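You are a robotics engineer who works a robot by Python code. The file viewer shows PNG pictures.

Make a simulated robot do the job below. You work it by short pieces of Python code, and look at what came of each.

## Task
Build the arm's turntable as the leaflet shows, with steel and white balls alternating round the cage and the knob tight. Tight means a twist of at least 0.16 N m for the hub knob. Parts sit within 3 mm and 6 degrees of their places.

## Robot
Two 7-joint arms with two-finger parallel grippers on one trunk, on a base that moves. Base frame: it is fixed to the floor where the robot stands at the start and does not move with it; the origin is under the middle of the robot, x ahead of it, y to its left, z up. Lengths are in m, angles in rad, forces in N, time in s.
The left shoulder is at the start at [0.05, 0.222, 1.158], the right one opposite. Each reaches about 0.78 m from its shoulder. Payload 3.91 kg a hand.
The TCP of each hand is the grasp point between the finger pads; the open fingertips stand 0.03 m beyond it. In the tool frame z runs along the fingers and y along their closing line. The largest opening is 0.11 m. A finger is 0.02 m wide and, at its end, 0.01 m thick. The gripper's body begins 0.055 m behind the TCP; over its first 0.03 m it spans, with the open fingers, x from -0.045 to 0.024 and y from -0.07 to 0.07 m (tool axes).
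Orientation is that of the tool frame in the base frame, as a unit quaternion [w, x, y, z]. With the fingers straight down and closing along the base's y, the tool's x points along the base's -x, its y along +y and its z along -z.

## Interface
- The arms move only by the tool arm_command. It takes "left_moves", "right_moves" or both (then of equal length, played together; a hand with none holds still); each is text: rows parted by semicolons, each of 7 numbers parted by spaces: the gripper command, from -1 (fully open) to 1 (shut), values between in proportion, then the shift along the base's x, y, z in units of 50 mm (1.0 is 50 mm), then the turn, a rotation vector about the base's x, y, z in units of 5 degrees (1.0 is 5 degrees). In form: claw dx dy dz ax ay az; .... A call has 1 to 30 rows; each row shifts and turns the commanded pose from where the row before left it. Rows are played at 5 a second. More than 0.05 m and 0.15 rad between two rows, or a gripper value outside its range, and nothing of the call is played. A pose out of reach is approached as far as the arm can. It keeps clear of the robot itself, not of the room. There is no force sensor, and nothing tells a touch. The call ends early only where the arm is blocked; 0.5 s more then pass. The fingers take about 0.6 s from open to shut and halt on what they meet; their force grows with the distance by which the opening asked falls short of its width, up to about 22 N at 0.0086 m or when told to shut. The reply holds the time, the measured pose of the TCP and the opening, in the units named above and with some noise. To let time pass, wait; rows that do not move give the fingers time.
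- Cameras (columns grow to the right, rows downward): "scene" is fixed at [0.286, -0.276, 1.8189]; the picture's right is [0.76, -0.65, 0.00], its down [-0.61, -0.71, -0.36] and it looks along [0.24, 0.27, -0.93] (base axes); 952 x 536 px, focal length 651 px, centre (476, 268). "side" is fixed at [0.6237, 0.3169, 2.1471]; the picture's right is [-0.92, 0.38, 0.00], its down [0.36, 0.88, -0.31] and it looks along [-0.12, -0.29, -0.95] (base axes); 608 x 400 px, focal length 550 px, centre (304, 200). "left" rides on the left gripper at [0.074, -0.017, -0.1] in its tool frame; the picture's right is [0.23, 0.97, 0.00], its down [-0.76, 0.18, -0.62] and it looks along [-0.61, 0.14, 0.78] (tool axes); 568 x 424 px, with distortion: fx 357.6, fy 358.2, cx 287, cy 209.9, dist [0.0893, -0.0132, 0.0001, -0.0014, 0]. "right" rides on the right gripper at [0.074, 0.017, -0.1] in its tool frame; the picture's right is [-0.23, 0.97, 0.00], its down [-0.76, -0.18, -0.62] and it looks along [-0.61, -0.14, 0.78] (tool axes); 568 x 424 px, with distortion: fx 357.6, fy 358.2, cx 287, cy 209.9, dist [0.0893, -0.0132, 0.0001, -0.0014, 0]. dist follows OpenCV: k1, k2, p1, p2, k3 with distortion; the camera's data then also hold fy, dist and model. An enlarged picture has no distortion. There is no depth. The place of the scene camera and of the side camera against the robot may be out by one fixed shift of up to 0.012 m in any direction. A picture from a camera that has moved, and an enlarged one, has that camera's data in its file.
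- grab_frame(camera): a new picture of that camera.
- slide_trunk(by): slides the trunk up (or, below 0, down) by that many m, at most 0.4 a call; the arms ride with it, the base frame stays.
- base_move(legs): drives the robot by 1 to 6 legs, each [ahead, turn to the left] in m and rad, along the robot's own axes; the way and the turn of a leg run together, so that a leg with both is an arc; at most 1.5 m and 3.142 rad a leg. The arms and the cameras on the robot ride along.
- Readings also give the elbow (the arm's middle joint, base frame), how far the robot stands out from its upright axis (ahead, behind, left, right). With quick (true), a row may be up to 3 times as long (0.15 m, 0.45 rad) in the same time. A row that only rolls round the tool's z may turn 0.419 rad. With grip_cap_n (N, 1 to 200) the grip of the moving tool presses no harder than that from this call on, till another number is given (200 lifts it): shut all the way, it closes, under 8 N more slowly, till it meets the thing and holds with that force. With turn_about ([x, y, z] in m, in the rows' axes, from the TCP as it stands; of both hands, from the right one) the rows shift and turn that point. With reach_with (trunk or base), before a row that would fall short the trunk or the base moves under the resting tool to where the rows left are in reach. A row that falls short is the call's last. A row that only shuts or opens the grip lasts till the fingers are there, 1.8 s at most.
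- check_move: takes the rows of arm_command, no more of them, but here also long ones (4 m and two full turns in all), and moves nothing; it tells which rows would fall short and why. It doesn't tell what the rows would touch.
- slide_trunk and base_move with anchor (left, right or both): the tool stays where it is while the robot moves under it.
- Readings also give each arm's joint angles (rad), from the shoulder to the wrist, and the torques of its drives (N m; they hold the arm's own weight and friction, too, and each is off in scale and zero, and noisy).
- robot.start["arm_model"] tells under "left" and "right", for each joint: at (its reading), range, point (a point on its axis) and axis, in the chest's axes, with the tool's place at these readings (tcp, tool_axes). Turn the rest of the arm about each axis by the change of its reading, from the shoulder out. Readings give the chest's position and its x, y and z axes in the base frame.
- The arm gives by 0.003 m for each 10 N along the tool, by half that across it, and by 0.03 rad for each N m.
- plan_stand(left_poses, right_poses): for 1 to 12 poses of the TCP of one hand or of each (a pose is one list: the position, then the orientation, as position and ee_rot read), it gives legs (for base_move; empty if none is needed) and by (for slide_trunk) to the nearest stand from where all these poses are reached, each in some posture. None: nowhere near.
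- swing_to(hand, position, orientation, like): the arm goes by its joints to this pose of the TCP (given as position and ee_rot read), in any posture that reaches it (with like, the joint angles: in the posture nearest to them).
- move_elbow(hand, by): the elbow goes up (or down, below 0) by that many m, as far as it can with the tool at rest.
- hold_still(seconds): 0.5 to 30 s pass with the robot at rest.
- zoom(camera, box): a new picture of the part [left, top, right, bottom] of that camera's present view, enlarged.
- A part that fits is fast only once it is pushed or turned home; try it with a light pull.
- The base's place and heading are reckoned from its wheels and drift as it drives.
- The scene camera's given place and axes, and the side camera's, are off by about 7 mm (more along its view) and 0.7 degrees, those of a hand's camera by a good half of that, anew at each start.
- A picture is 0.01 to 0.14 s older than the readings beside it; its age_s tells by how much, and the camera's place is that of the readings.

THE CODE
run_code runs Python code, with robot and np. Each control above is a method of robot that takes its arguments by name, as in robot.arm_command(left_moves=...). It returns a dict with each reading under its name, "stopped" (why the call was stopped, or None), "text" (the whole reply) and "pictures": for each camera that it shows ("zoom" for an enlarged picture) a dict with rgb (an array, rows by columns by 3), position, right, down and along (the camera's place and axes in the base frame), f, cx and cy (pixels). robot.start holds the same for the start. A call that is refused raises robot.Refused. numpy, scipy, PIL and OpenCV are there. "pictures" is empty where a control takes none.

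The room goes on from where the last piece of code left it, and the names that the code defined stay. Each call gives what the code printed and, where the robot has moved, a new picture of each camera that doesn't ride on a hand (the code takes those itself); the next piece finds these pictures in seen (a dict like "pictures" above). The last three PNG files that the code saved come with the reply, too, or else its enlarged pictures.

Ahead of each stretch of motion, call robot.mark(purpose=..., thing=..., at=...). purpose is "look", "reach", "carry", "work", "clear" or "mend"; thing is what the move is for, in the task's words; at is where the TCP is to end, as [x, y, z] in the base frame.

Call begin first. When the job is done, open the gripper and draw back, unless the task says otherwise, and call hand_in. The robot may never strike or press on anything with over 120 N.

Request:
begin()

```text
The code runs in /workdir/runs/start0.
t: 0.0
left_position: [0.4595, 0.2044, 1.1103]
left_ee_rot: [0.0, 0.0, 1.0, 0.0]
left_finger_gap: 0.1102
left_joint angles: [1.761, 0.738, -1.367, 1.614, -1.408, 1.894, -2.224]
left_joint torques: [14.01, -1.34, 8.66, 0.37, -0.05, 0.01, -0.08]
left_elbow: [0.2768, 0.4081, 1.2099]
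right_position: [0.3202, -0.1181, 1.1768]
right_ee_rot: [0.0, 0.0, 1.0, 0.001]
right_finger_gap: 0.1101
right_joint angles: [1.848, 0.597, -1.121, 1.969, -1.082, 2.011, -1.604]
right_joint torques: [11.23, -0.67, 4.73, -1.95, 0.02, 0.15, 0.01]
right_elbow: [0.2925, -0.3768, 1.2357]
trunk travel left (down, up): [-0.4, 0.082]
robot x, y, heading: [0.0001, 0.0001, 0.0]
stands out: [0.507, 0.293, 0.476, 0.442]
chest position: [-0.0008, 0.0001, 1.1577]
chest axes: [[1.0, 0.0, 0.0], [0.0, 1.0, 0.0], [0.0, 0.0, 1.0]]
at 0 s; pictures: scene, side
```

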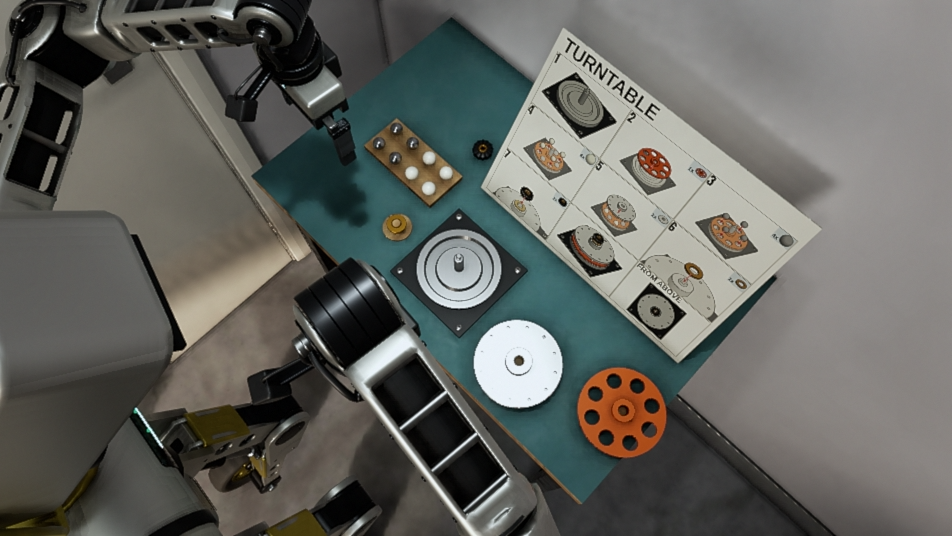

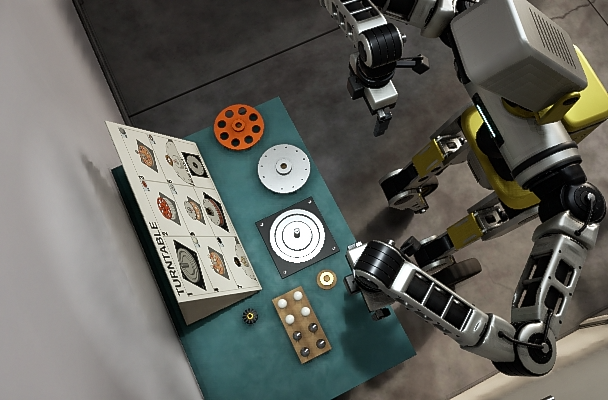

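```python
from PIL import Image
import cv2, json
print({k:(v if k not in('pictures',) else list(v.keys())) for k,v in robot.start.items() if k!='text'})
def save(p,name,scale=1):
    im=Image.fromarray(p['rgb'].astype(np.uint8))
    if scale!=1: im=im.resize((int(im.width*scale),int(im.height*scale)),Image.LANCZOS)
    im.save(name)
def zoom(cam,box,name=None,scale=1):
    r=robot.zoom(camera=cam,box=box)
    p=r['pictures']['zoom']
    if name: save(p,name,scale)
    return p
z1=zoom('scene',[470,20,830,370],'z1.png')
print(z1['rgb'].shape,{k:v for k,v in z1.items() if k!='rgb'})
z2=zoom('scene',[350,100,550,340],'z2.png')
z3=zoom('scene',[460,300,680,470],'z3.png')
```

```text
{'stopped': None, 't': 0.0, 'left_position': [0.4595, 0.2044, 1.1103], 'left_ee_rot': [0.0, 0.0, 1.0, 0.0], 'left_finger_gap': 0.1102, 'left_joint angles': [1.761, 0.738, -1.367, 1.614, -1.408, 1.894, -2.224], 'left_joint torques': [14.01, -1.34, 8.66, 0.37, -0.05, 0.01, -0.08], 'left_elbow': [0.2768, 0.4081, 1.2099], 'right_position': [0.3202, -0.1181, 1.1768], 'right_ee_rot': [0.0, 0.0, 1.0, 0.001], 'right_finger_gap': 0.1101, 'right_joint angles': [1.848, 0.597, -1.121, 1.969, -1.082, 2.011, -1.604], 'right_joint torques': [11.23, -0.67, 4.73, -1.95, 0.02, 0.15, 0.01], 'right_elbow': [0.2925, -0.3768, 1.2357], 'trunk travel left (down, up)': [-0.4, 0.082], 'robot x, y, heading': [0.0001, 0.0001, 0.0], 'stands out': [0.507, 0.293, 0.476, 0.442], 'chest position': [-0.0008, 0.0001, 1.1577], 'chest axes': [[1.0, 0.0, 0.0], [0.0, 1.0, 0.0], [0.0, 0.0, 1.0]], 'pictures': ['scene', 'right', 'left', 'side'], 'arm_model': {'left': {'at': [1.76034, 0.73915, -1.36624, 1.61478, -1.40813, 1.89351, -2.22425], 'range': [[-1.15192, 2.96706], [-0.40143, 2.56563], [-2.56563, 2.56563], [0.03491, 2.51327], [-2.86234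, 2.86234], [-2.00713, 2.00713], [-3.00197, 3.00197]], 'point': [[0.05, 0.1578, 0.0], [0.05, 0.2222, 0.0], [0.1148, 0.2824, 0.0124], [0.2782, 0.4082, 0.0479], [0.3464, 0.3517, 0.0802], [0.4594, 0.2043, 0.1424], [0.4594, 0.2043, 0.0874]], 'axis': [[0.0, -1.0, 0.0], [-0.1884, 0.0, 0.9821], [-0.7258, -0.6736, -0.1392], [0.3189, -0.1502, -0.9358], [-0.577, 0.7526, -0.3174], [0.7937, 0.6083, -0.0003], [0.0001, 0.0003, 1.0]], 'slides': [False, False, False, False, False, False, False], 'tcp': [0.4594, 0.2043, -0.0476], 'tool_axes': [[-1.0, -0.0005, 0.0001], [-0.0005, 1.0, -0.0003], [-0.0001, -0.0003, -1.0]]}, 'right': {'at': [1.84795, 0.5962, -1.12068, 1.96925, -1.0821, 2.00992, -1.60326], 'range': [[-1.15192, 2.96706], [-0.40143, 2.56563], [-2.56563, 2.56563], [0.03491, 2.51327], [-2.86234, 2.86234], [-2.00713, 2.00713], [-3.00197, 3.00197]], 'point': [[0.05, -0.1578, 0.0], [0.05, -0.2222, 0.0], [0.1211, -0.2724, 0.0202], [0.2942, -0.3744, 0.0785], [0.3145, -0.2956, 0.1262], [0.3203, -0.1185, 0.2095], [0.3202, -0.1185, 0.1545]], 'axis': [[0.0, -1.0, 0.0], [0.2736, 0.0, -0.9618], [0.7959, -0.5614, 0.2264], [-0.4813, -0.36, 0.7992], [0.0296, 0.9046, 0.4253], [-0.9995, 0.0326, 0.0002], [-0.0002, 0.0001, -1.0]], 'slides': [False, False, False, False, False, False, False], 'tcp': [0.3202, -0.1184, 0.0195], 'tool_axes': [[-1.0, 0.0001, 0.0002], [0.0001, 1.0, 0.0001], [-0.0002, 0.0001, -1.0]]}}}
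(536, 952, 3) {'position': array([ 0.286 , -0.276 ,  1.8189]), 'right': array([ 0.7568, -0.6537,  0.    ]), 'down': array([-0.6098, -0.706 , -0.3601]), 'along': array([ 0.2354,  0.2725, -0.9329]), 'f': 996.6, 'cx': 223.0, 'cy': 379.8, 'age_s': 0.029}
at 0 s; pictures: z1.png, z2.png, z3.png
```

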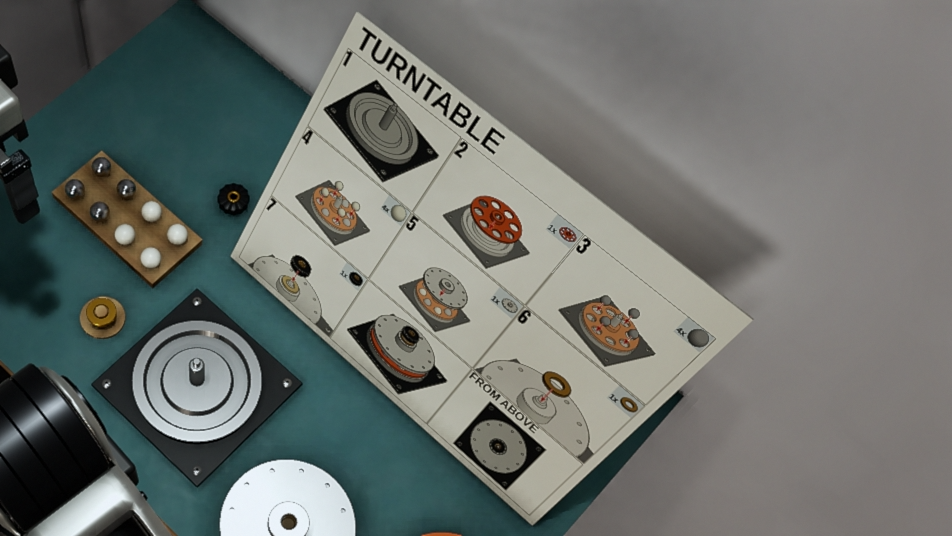

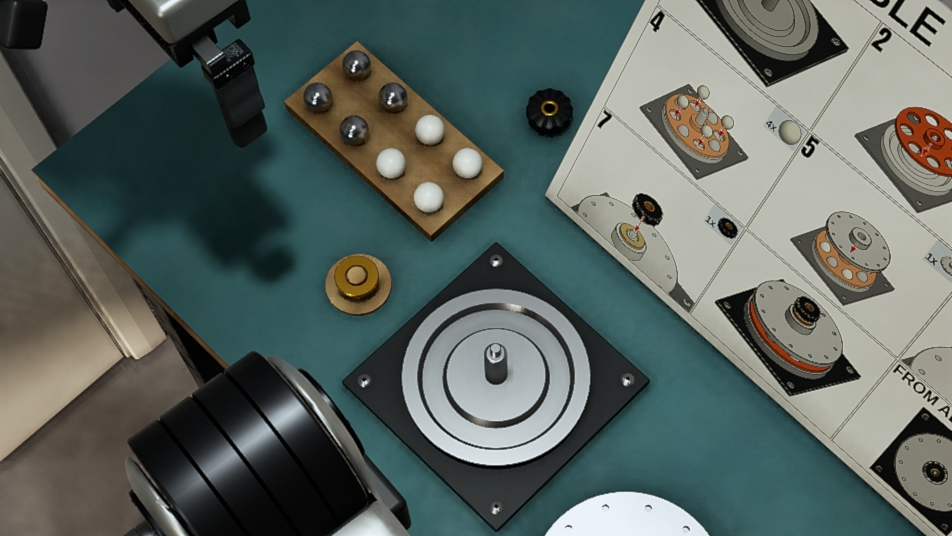

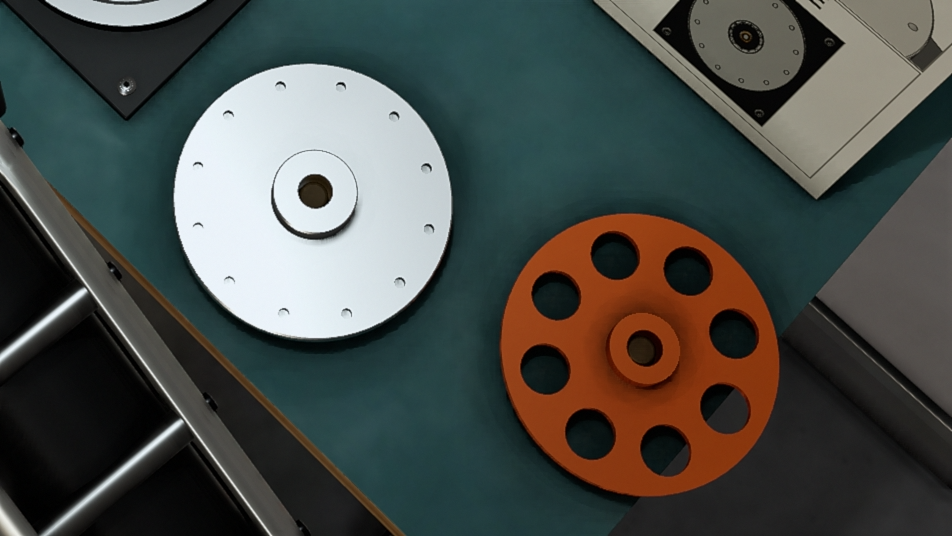

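```python
S0=robot.start['pictures']['scene']; D0=robot.start['pictures']['side']
def proj(p,P):
    P=np.atleast_2d(P)-p['position']
    z=P@p['along']
    return np.stack([p['cx']+p['f']*(P@p['right'])/z,p['cy']+p['f']*(P@p['down'])/z],1)
def ray(p,u,v):
    d=p['along']+p['right']*(u-p['cx'])/p['f']+p['down']*(v-p['cy'])/p['f']
    return d/np.linalg.norm(d)
def conv(pa,pb,uv):
    return proj(pb,pb['position']+ray(pa,*uv))[0]
# leaflet corners in scene
C=np.array([[562,28],[823,229],[678,362],[482,188]],float)
H=cv2.getPerspectiveTransform(np.float32([[0,0],[1,0],[1,1],[0,1]]),np.float32(C))
def panel(u0,v0,u1,v1,name,W=900):
    c=cv2.perspectiveTransform(np.float32([[[u0,v0],[u1,v0],[u1,v1],[u0,v1]]]),H)[0]
    box=[int(c[:,0].min()),int(c[:,1].min()),int(c[:,0].max())+1,int(c[:,1].max())+1]
    p=zoom('scene',box)
    cz=np.float32([conv(S0,p,x) for x in c])
    Hh=int(W*(v1-v0)/(u1-u0)*0.85)
    M=cv2.getPerspectiveTransform(cz,np.float32([[0,0],[W,0],[W,Hh],[0,Hh]]))
    im=cv2.warpPerspective(p['rgb'],M,(W,Hh),flags=cv2.INTER_CUBIC)
    if name: Image.fromarray(im).save(name)
    return im
rows=[]
vs=[0.08,0.39,0.70,1.0]
for i in range(3):
    ims=[panel(j/3,vs[i]-0.01,(j+1)/3,vs[i+1]+0.01,None,W=600) for j in range(3)]
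    Image.fromarray(np.hstack(ims)).save(f'row{i}.png')
```

```text
at 0 s; pictures: row0.png, row1.png, row2.png
```

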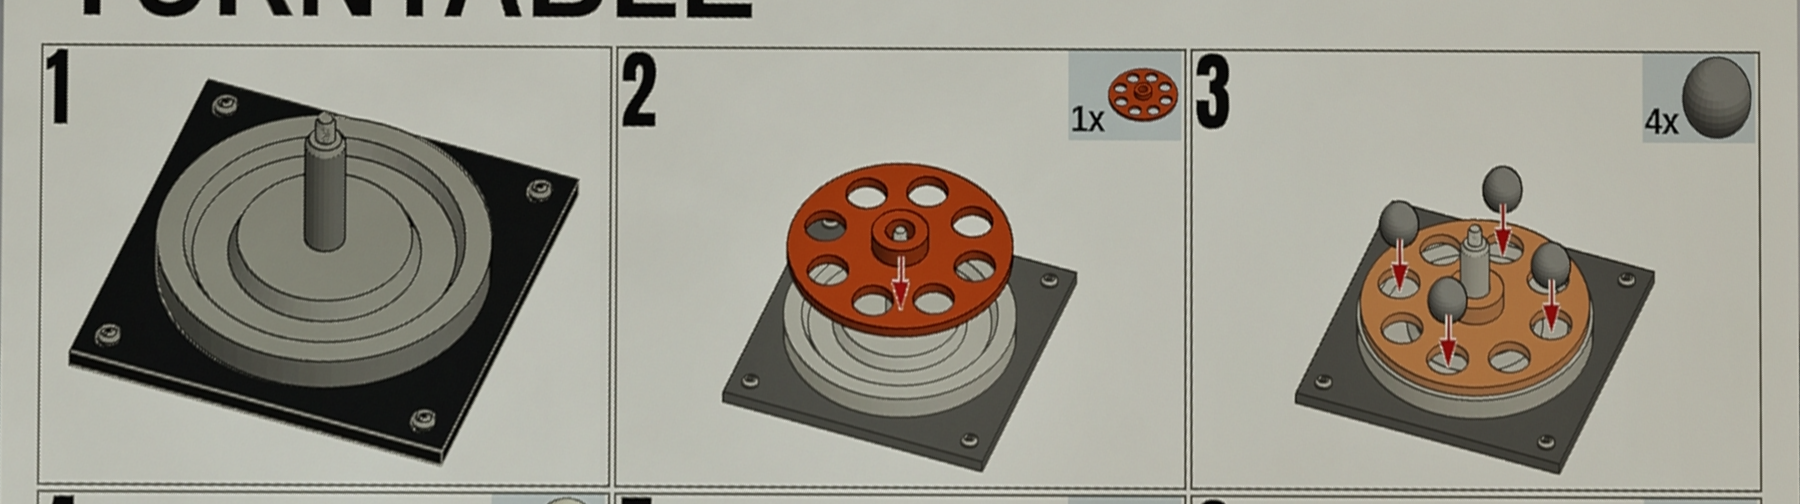

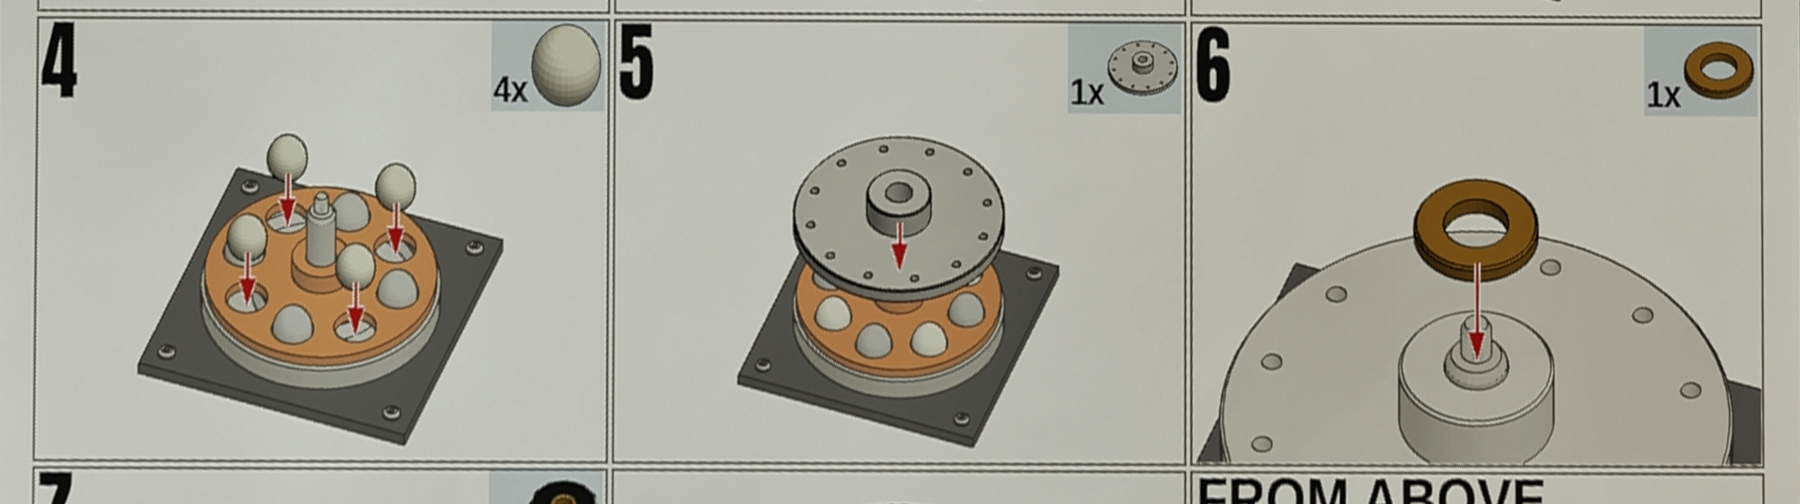

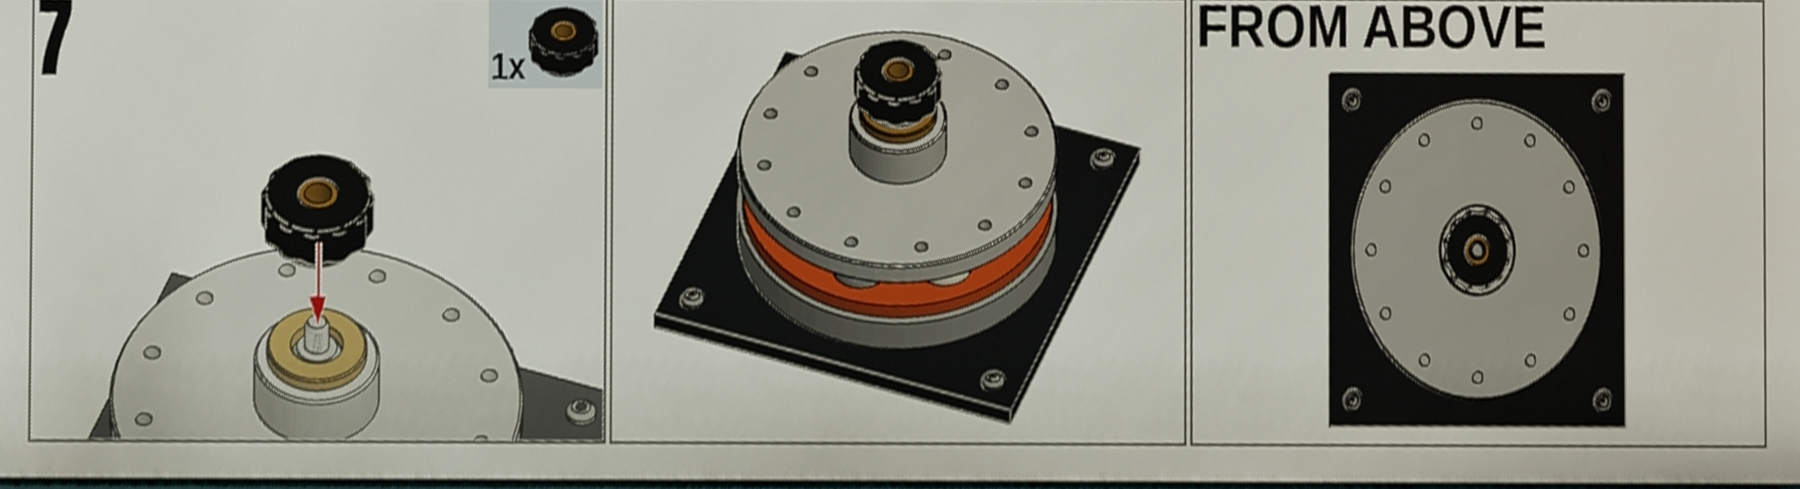

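```python
L0=robot.grab_frame(camera='left')['pictures']['left']; R0=robot.grab_frame(camera='right')['pictures']['right']
save(L0,'l0.png',1.6); save(R0,'r0.png',1.6)
print({k:v for k,v in L0.items() if k!='rgb'});print({k:v for k,v in R0.items() if k!='rgb'})
print({k:v for k,v in D0.items() if k!='rgb'})
zs=zoom('side',[200,90,360,380],'zs.png',2)
print(zs['rgb'].shape)
```

```text
{'position': array([0.3858, 0.189 , 1.2087]), 'right': array([-2.269e-01,  9.739e-01, -4.000e-04]), 'down': array([0.7622, 0.1779, 0.6225]), 'along': array([ 0.6064,  0.141 , -0.7827]), 'f': 357.6, 'cx': 287.0, 'cy': 209.9, 'fy': 358.2, 'dist': array([ 0.0893, -0.0132,  0.0001, -0.0014,  0.    ]), 'model': 'radial', 'age_s': 0.041}
{'position': array([ 0.2457, -0.1003,  1.2773]), 'right': array([ 2.269e-01,  9.739e-01, -6.000e-04]), 'down': array([ 0.7627, -0.1774,  0.6219]), 'along': array([ 0.6056, -0.1416, -0.7831]), 'f': 357.6, 'cx': 287.0, 'cy': 209.9, 'fy': 358.2, 'dist': array([ 0.0893, -0.0132,  0.0001, -0.0014,  0.    ]), 'model': 'radial', 'age_s': 0.044}
{'position': array([0.6237, 0.3169, 2.1471]), 'right': array([-0.9244,  0.3813,  0.    ]), 'down': array([ 0.3625,  0.8787, -0.3106]), 'along': array([-0.1184, -0.2871, -0.9506]), 'f': 549.5, 'cx': 304.0, 'cy': 200.0, 'age_s': 0.041}
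(400, 608, 3)
at 0 s; pictures: l0.png, r0.png, zs.png
```

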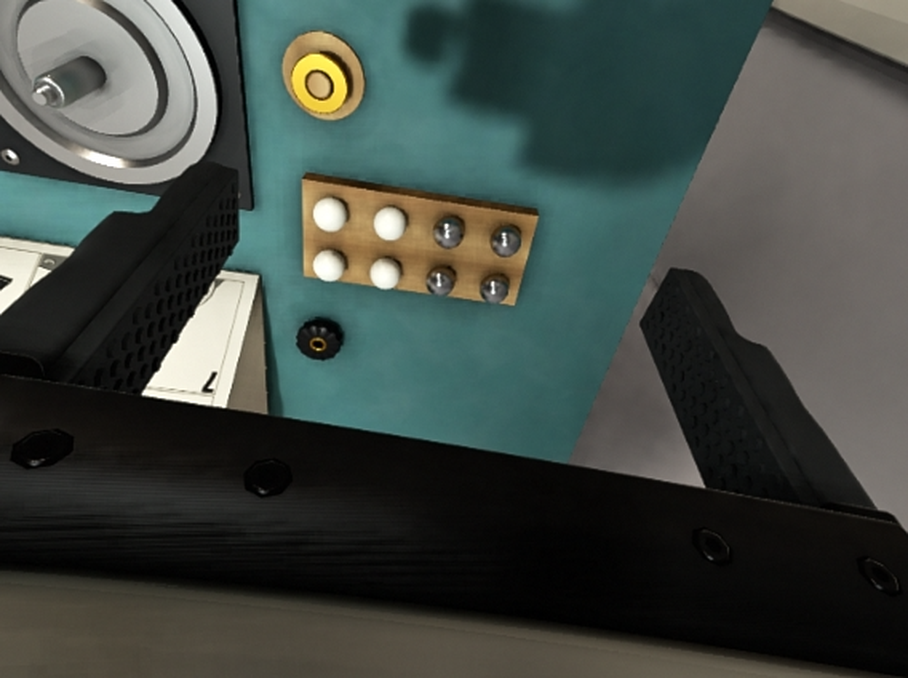

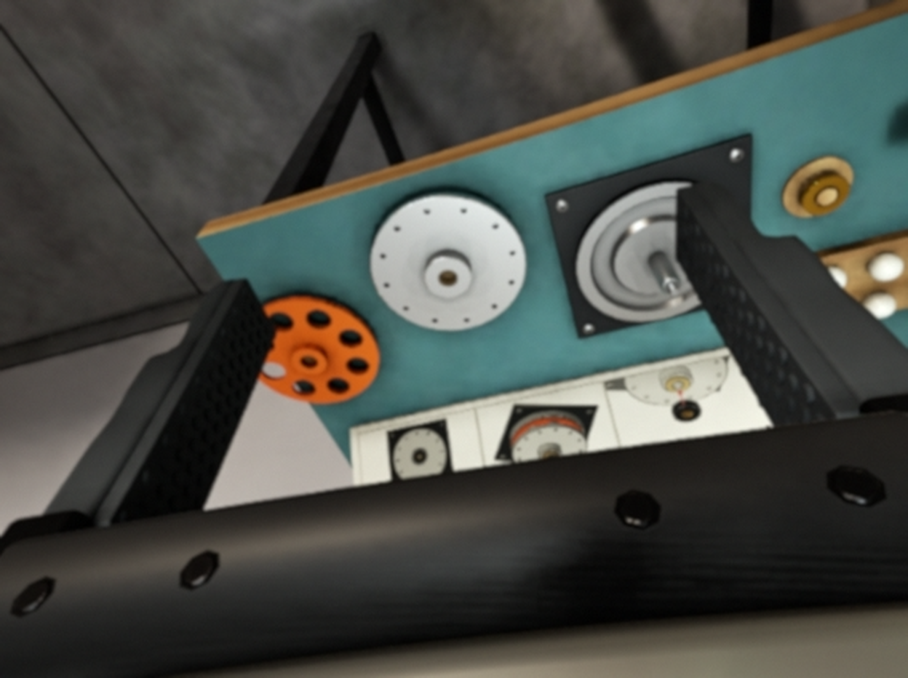

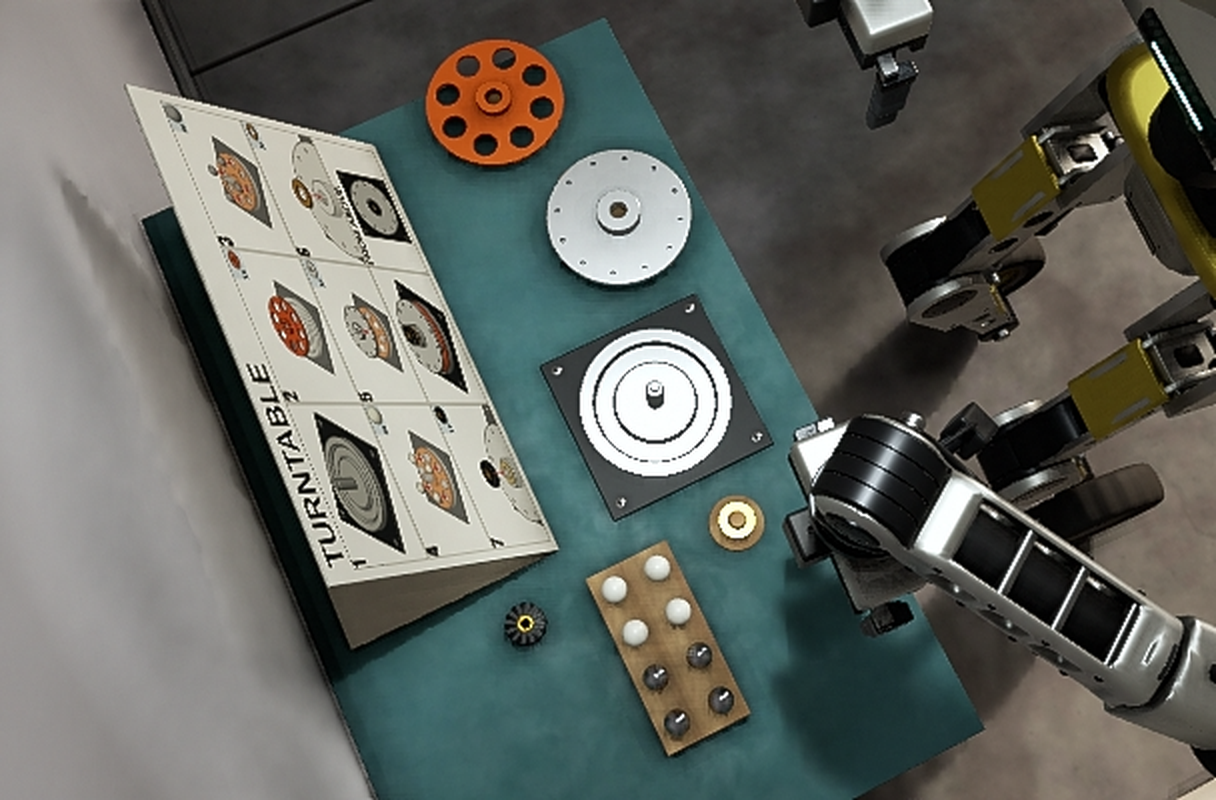

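```python
Z={}
def zc(cam,u,v,k=6,name=None,scale=1):
    W,Hh={'scene':(952,536),'side':(608,400)}.get(cam,(568,424))
    w,h=W/k/2,Hh/k/2
    u=min(max(u,w),W-w); v=min(max(v,h),Hh-h)
    p=zoom(cam,[u-w,v-h,u+w,v+h],name,scale); p['cam']=cam
    return p
Z['s_base']=zc('scene',459,272,4,'a.png',1.5)
Z['d_base']=zc('side',297,236,4.5,'b.png',2)
Z['l_base']=zc('left',90,70,3,'c.png',2)
for k in Z: print({kk:v for kk,v in Z[k].items() if kk!='rgb'})
```

```text
{'position': array([ 0.286 , -0.276 ,  1.8189]), 'right': array([ 0.7568, -0.6537,  0.    ]), 'down': array([-0.6098, -0.706 , -0.3601]), 'along': array([ 0.2354,  0.2725, -0.9329]), 'f': 2603.0, 'cx': 544.0, 'cy': 252.0, 'age_s': 0.029, 'cam': 'scene'}
{'position': array([0.6237, 0.3169, 2.1471]), 'right': array([-0.9244,  0.3813,  0.    ]), 'down': array([ 0.3625,  0.8787, -0.3106]), 'along': array([-0.1184, -0.2871, -0.9506]), 'f': 2471.1, 'cx': 335.5, 'cy': 38.1, 'age_s': 0.041, 'cam': 'side'}
{'position': array([0.3858, 0.189 , 1.2087]), 'right': array([-2.269e-01,  9.739e-01, -4.000e-04]), 'down': array([0.7622, 0.1779, 0.6225]), 'along': array([ 0.6064,  0.141 , -0.7827]), 'f': 1094.4, 'cx': 845.4, 'cy': 620.3, 'age_s': 0.041, 'cam': 'left'}
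at 0 s; pictures: a.png, b.png, c.png
```

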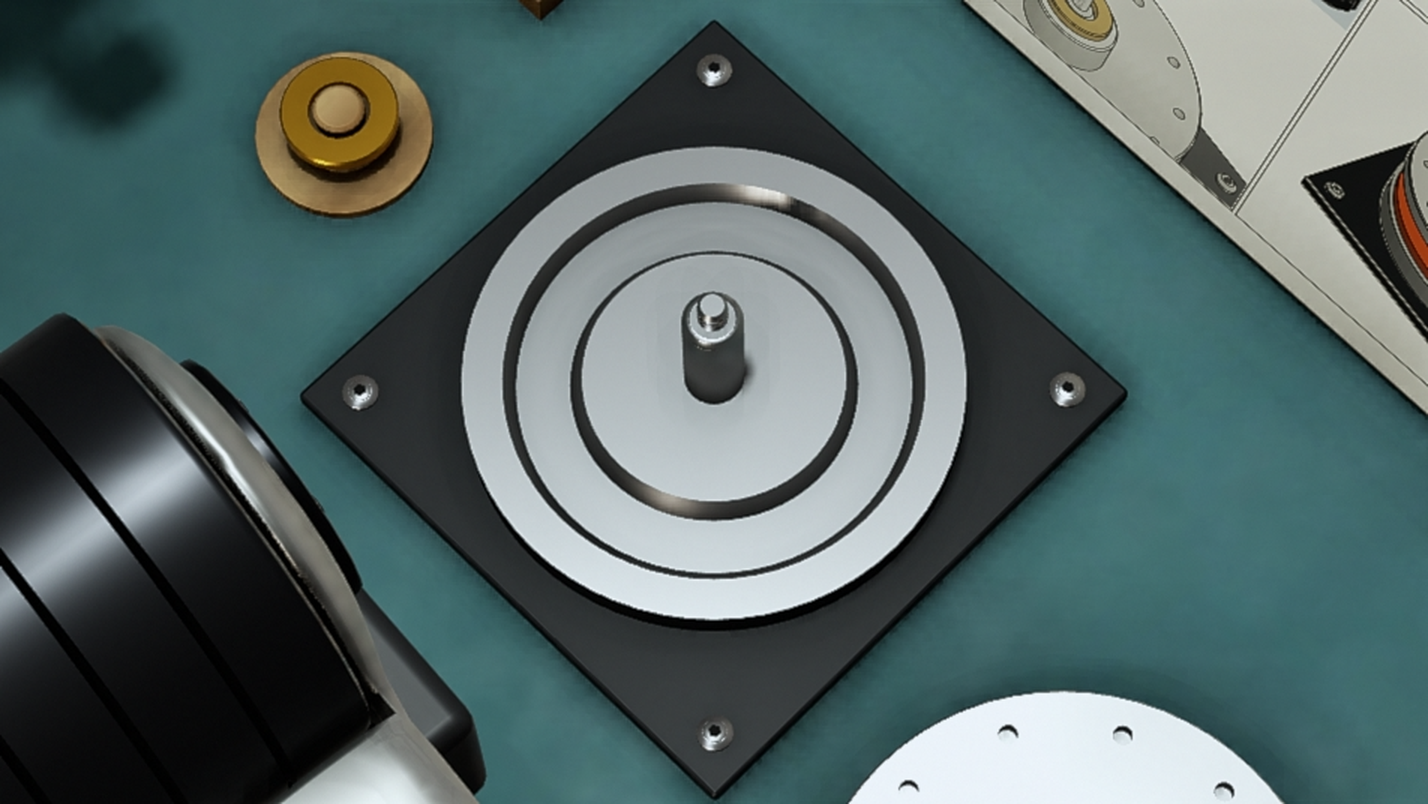

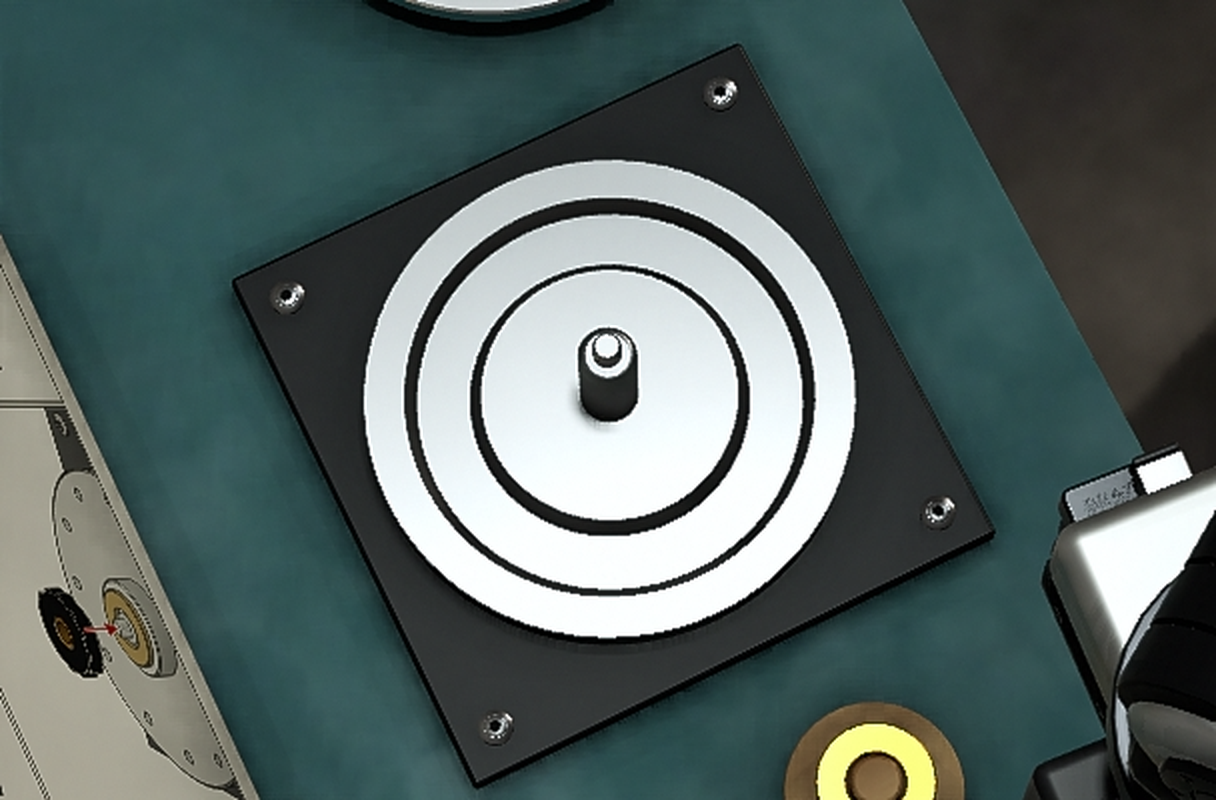

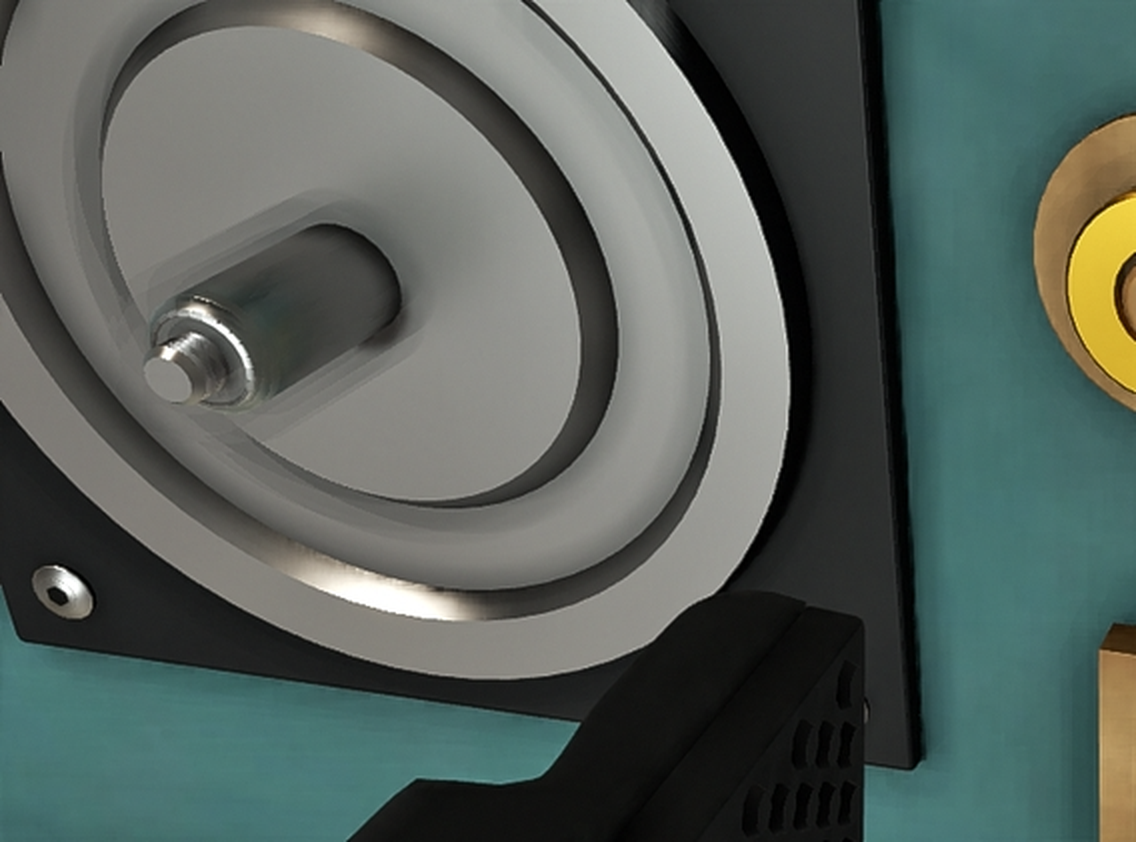

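```python
Z['s_ball']=zc('scene',430,178,4,'a.png',1.5)
Z['d_ball']=zc('side',295,312,4,'b.png',2)
Z['l_ball']=zc('left',255,125,1.9,'c.png',2)
```

```text
at 0 s; pictures: a.png, b.png, c.png
```

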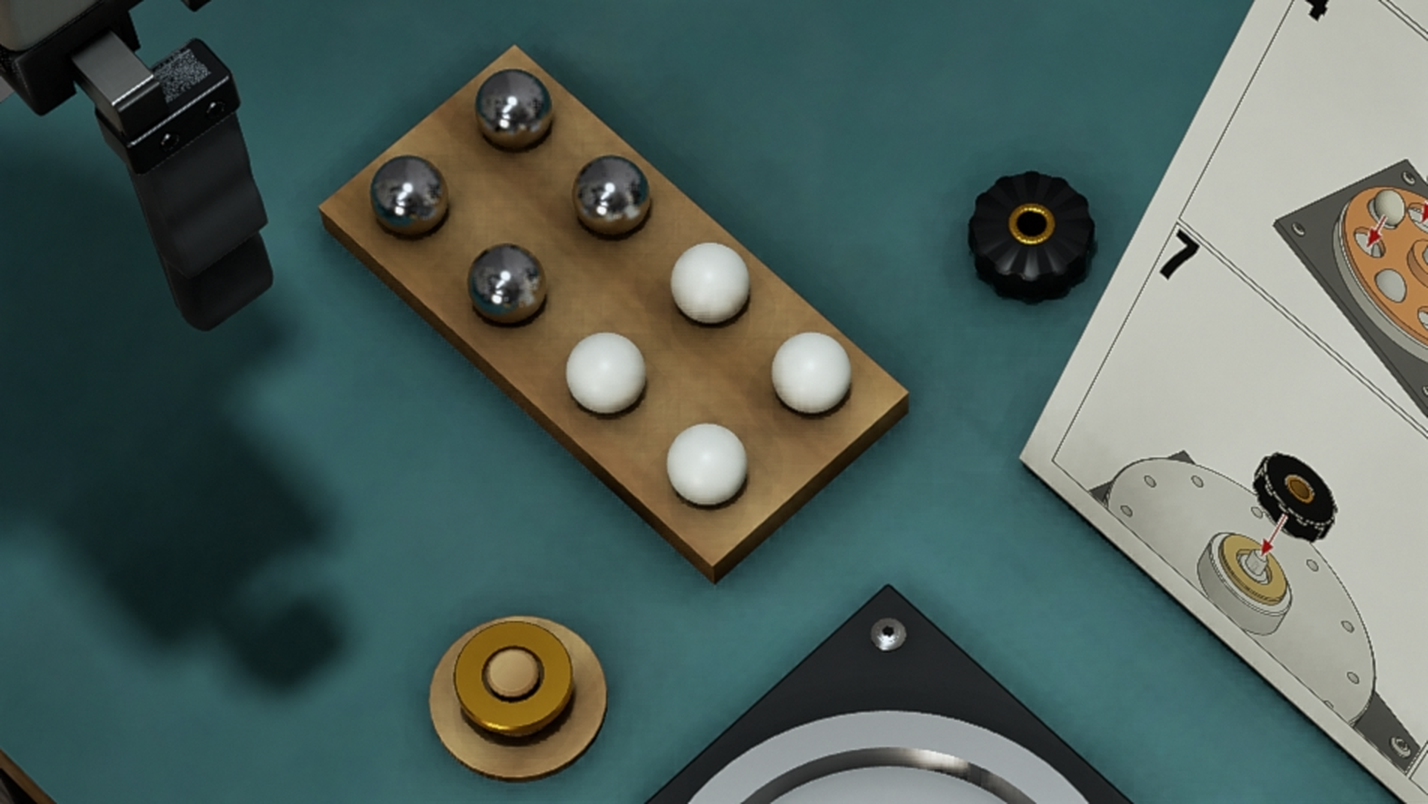

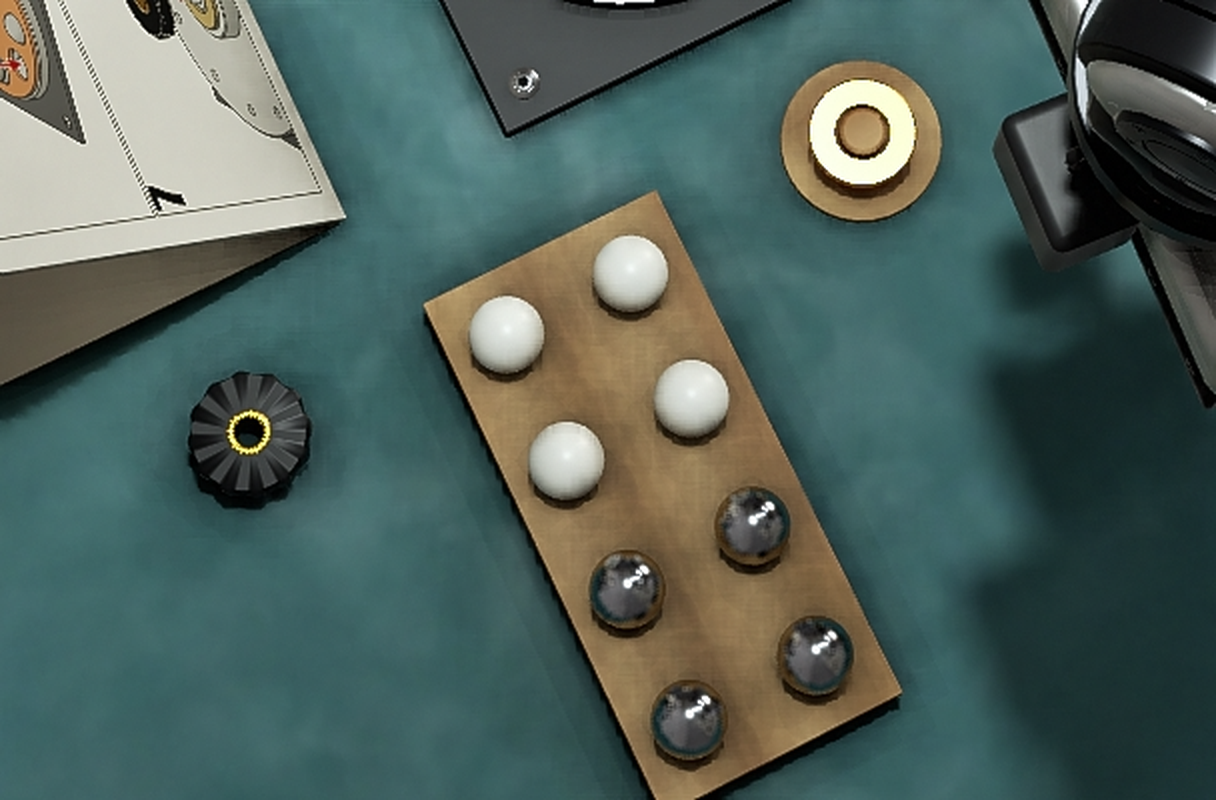

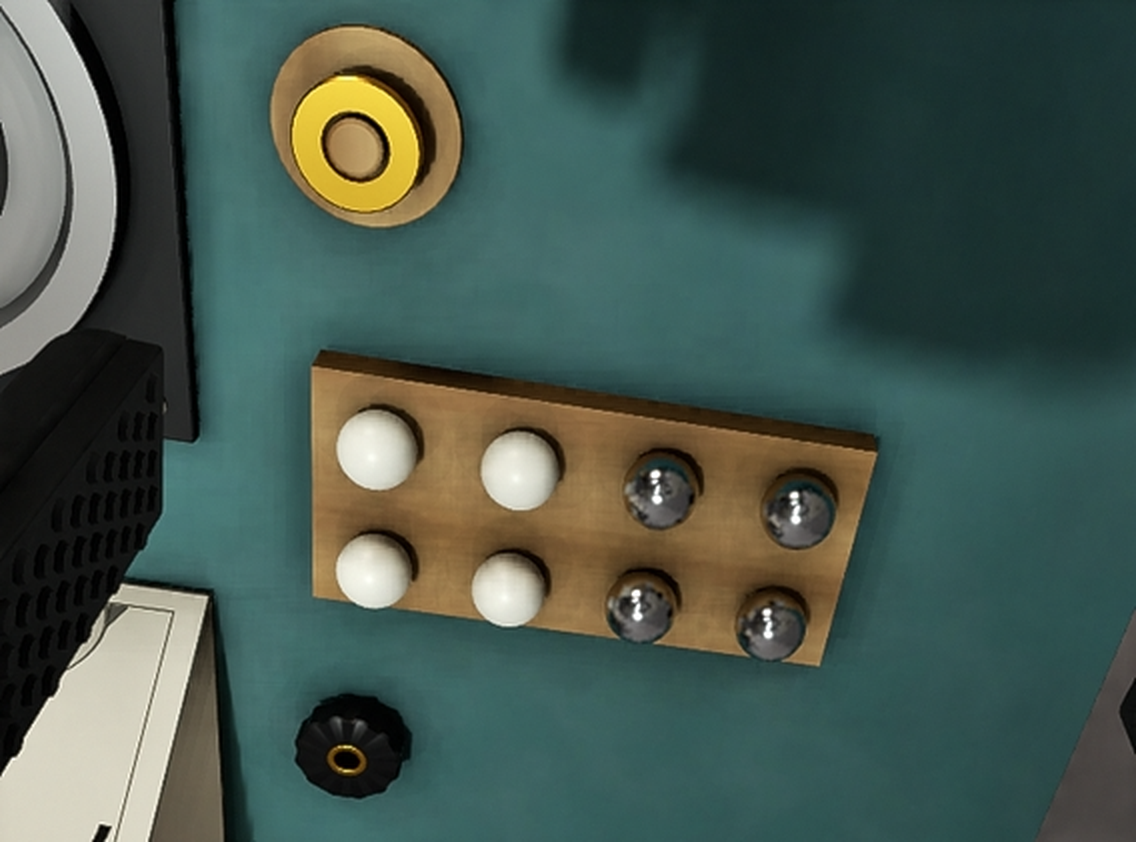

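```python
Z['s_pl']=zc('scene',570,390,3.6,'a.png',1.5)
Z['d_pl']=zc('side',262,148,4,'b.png',2)
Z['r_pl']=zc('right',245,185,2.8,'c.png',2)
```

```text
at 0 s; pictures: a.png, b.png, c.png
```

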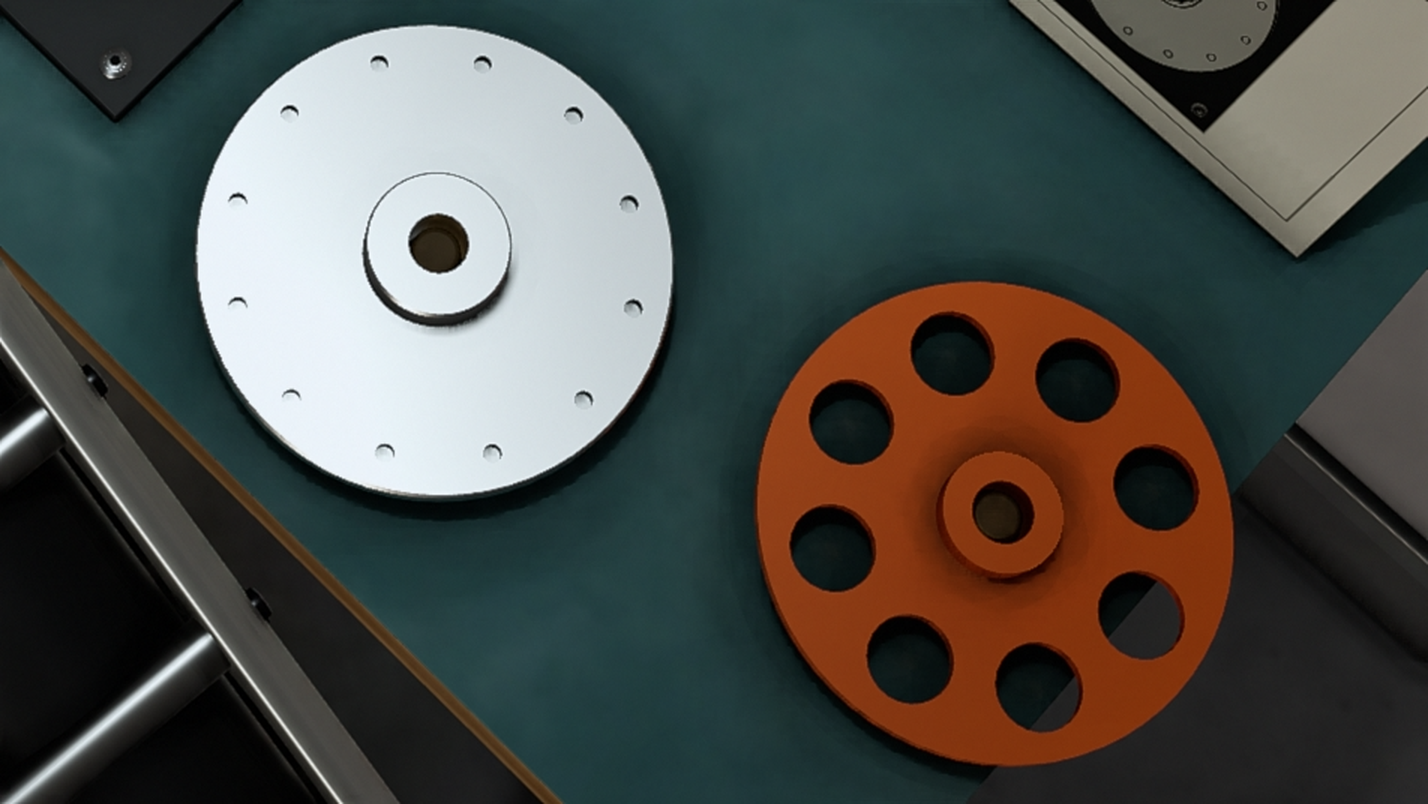

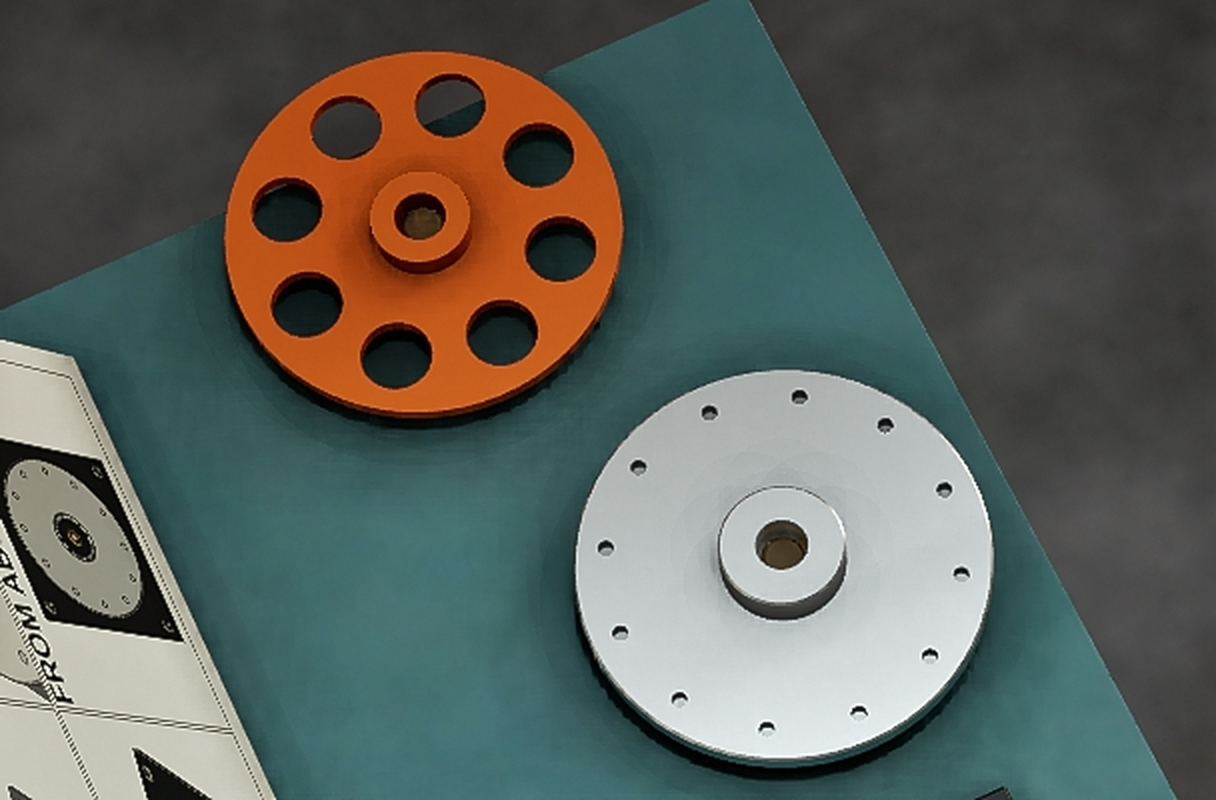

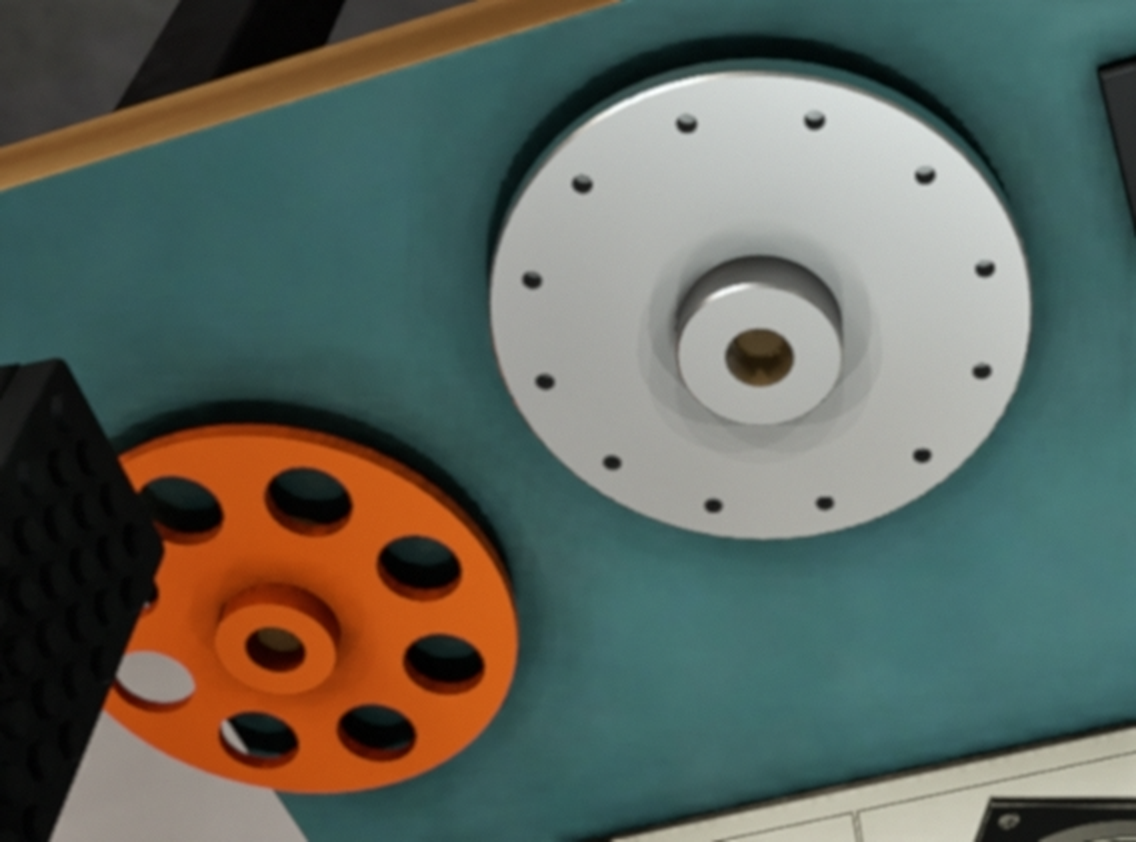

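```python
Z['r_base']=zc('right',450,150,2.4,'a.png',2)
Z['l_wash']=zc('left',203,48,6,'b.png',2)
Z['l_knob']=zc('left',200,212,6,'c.png',2)
```

```text
at 0 s; pictures: a.png, b.png, c.png
```

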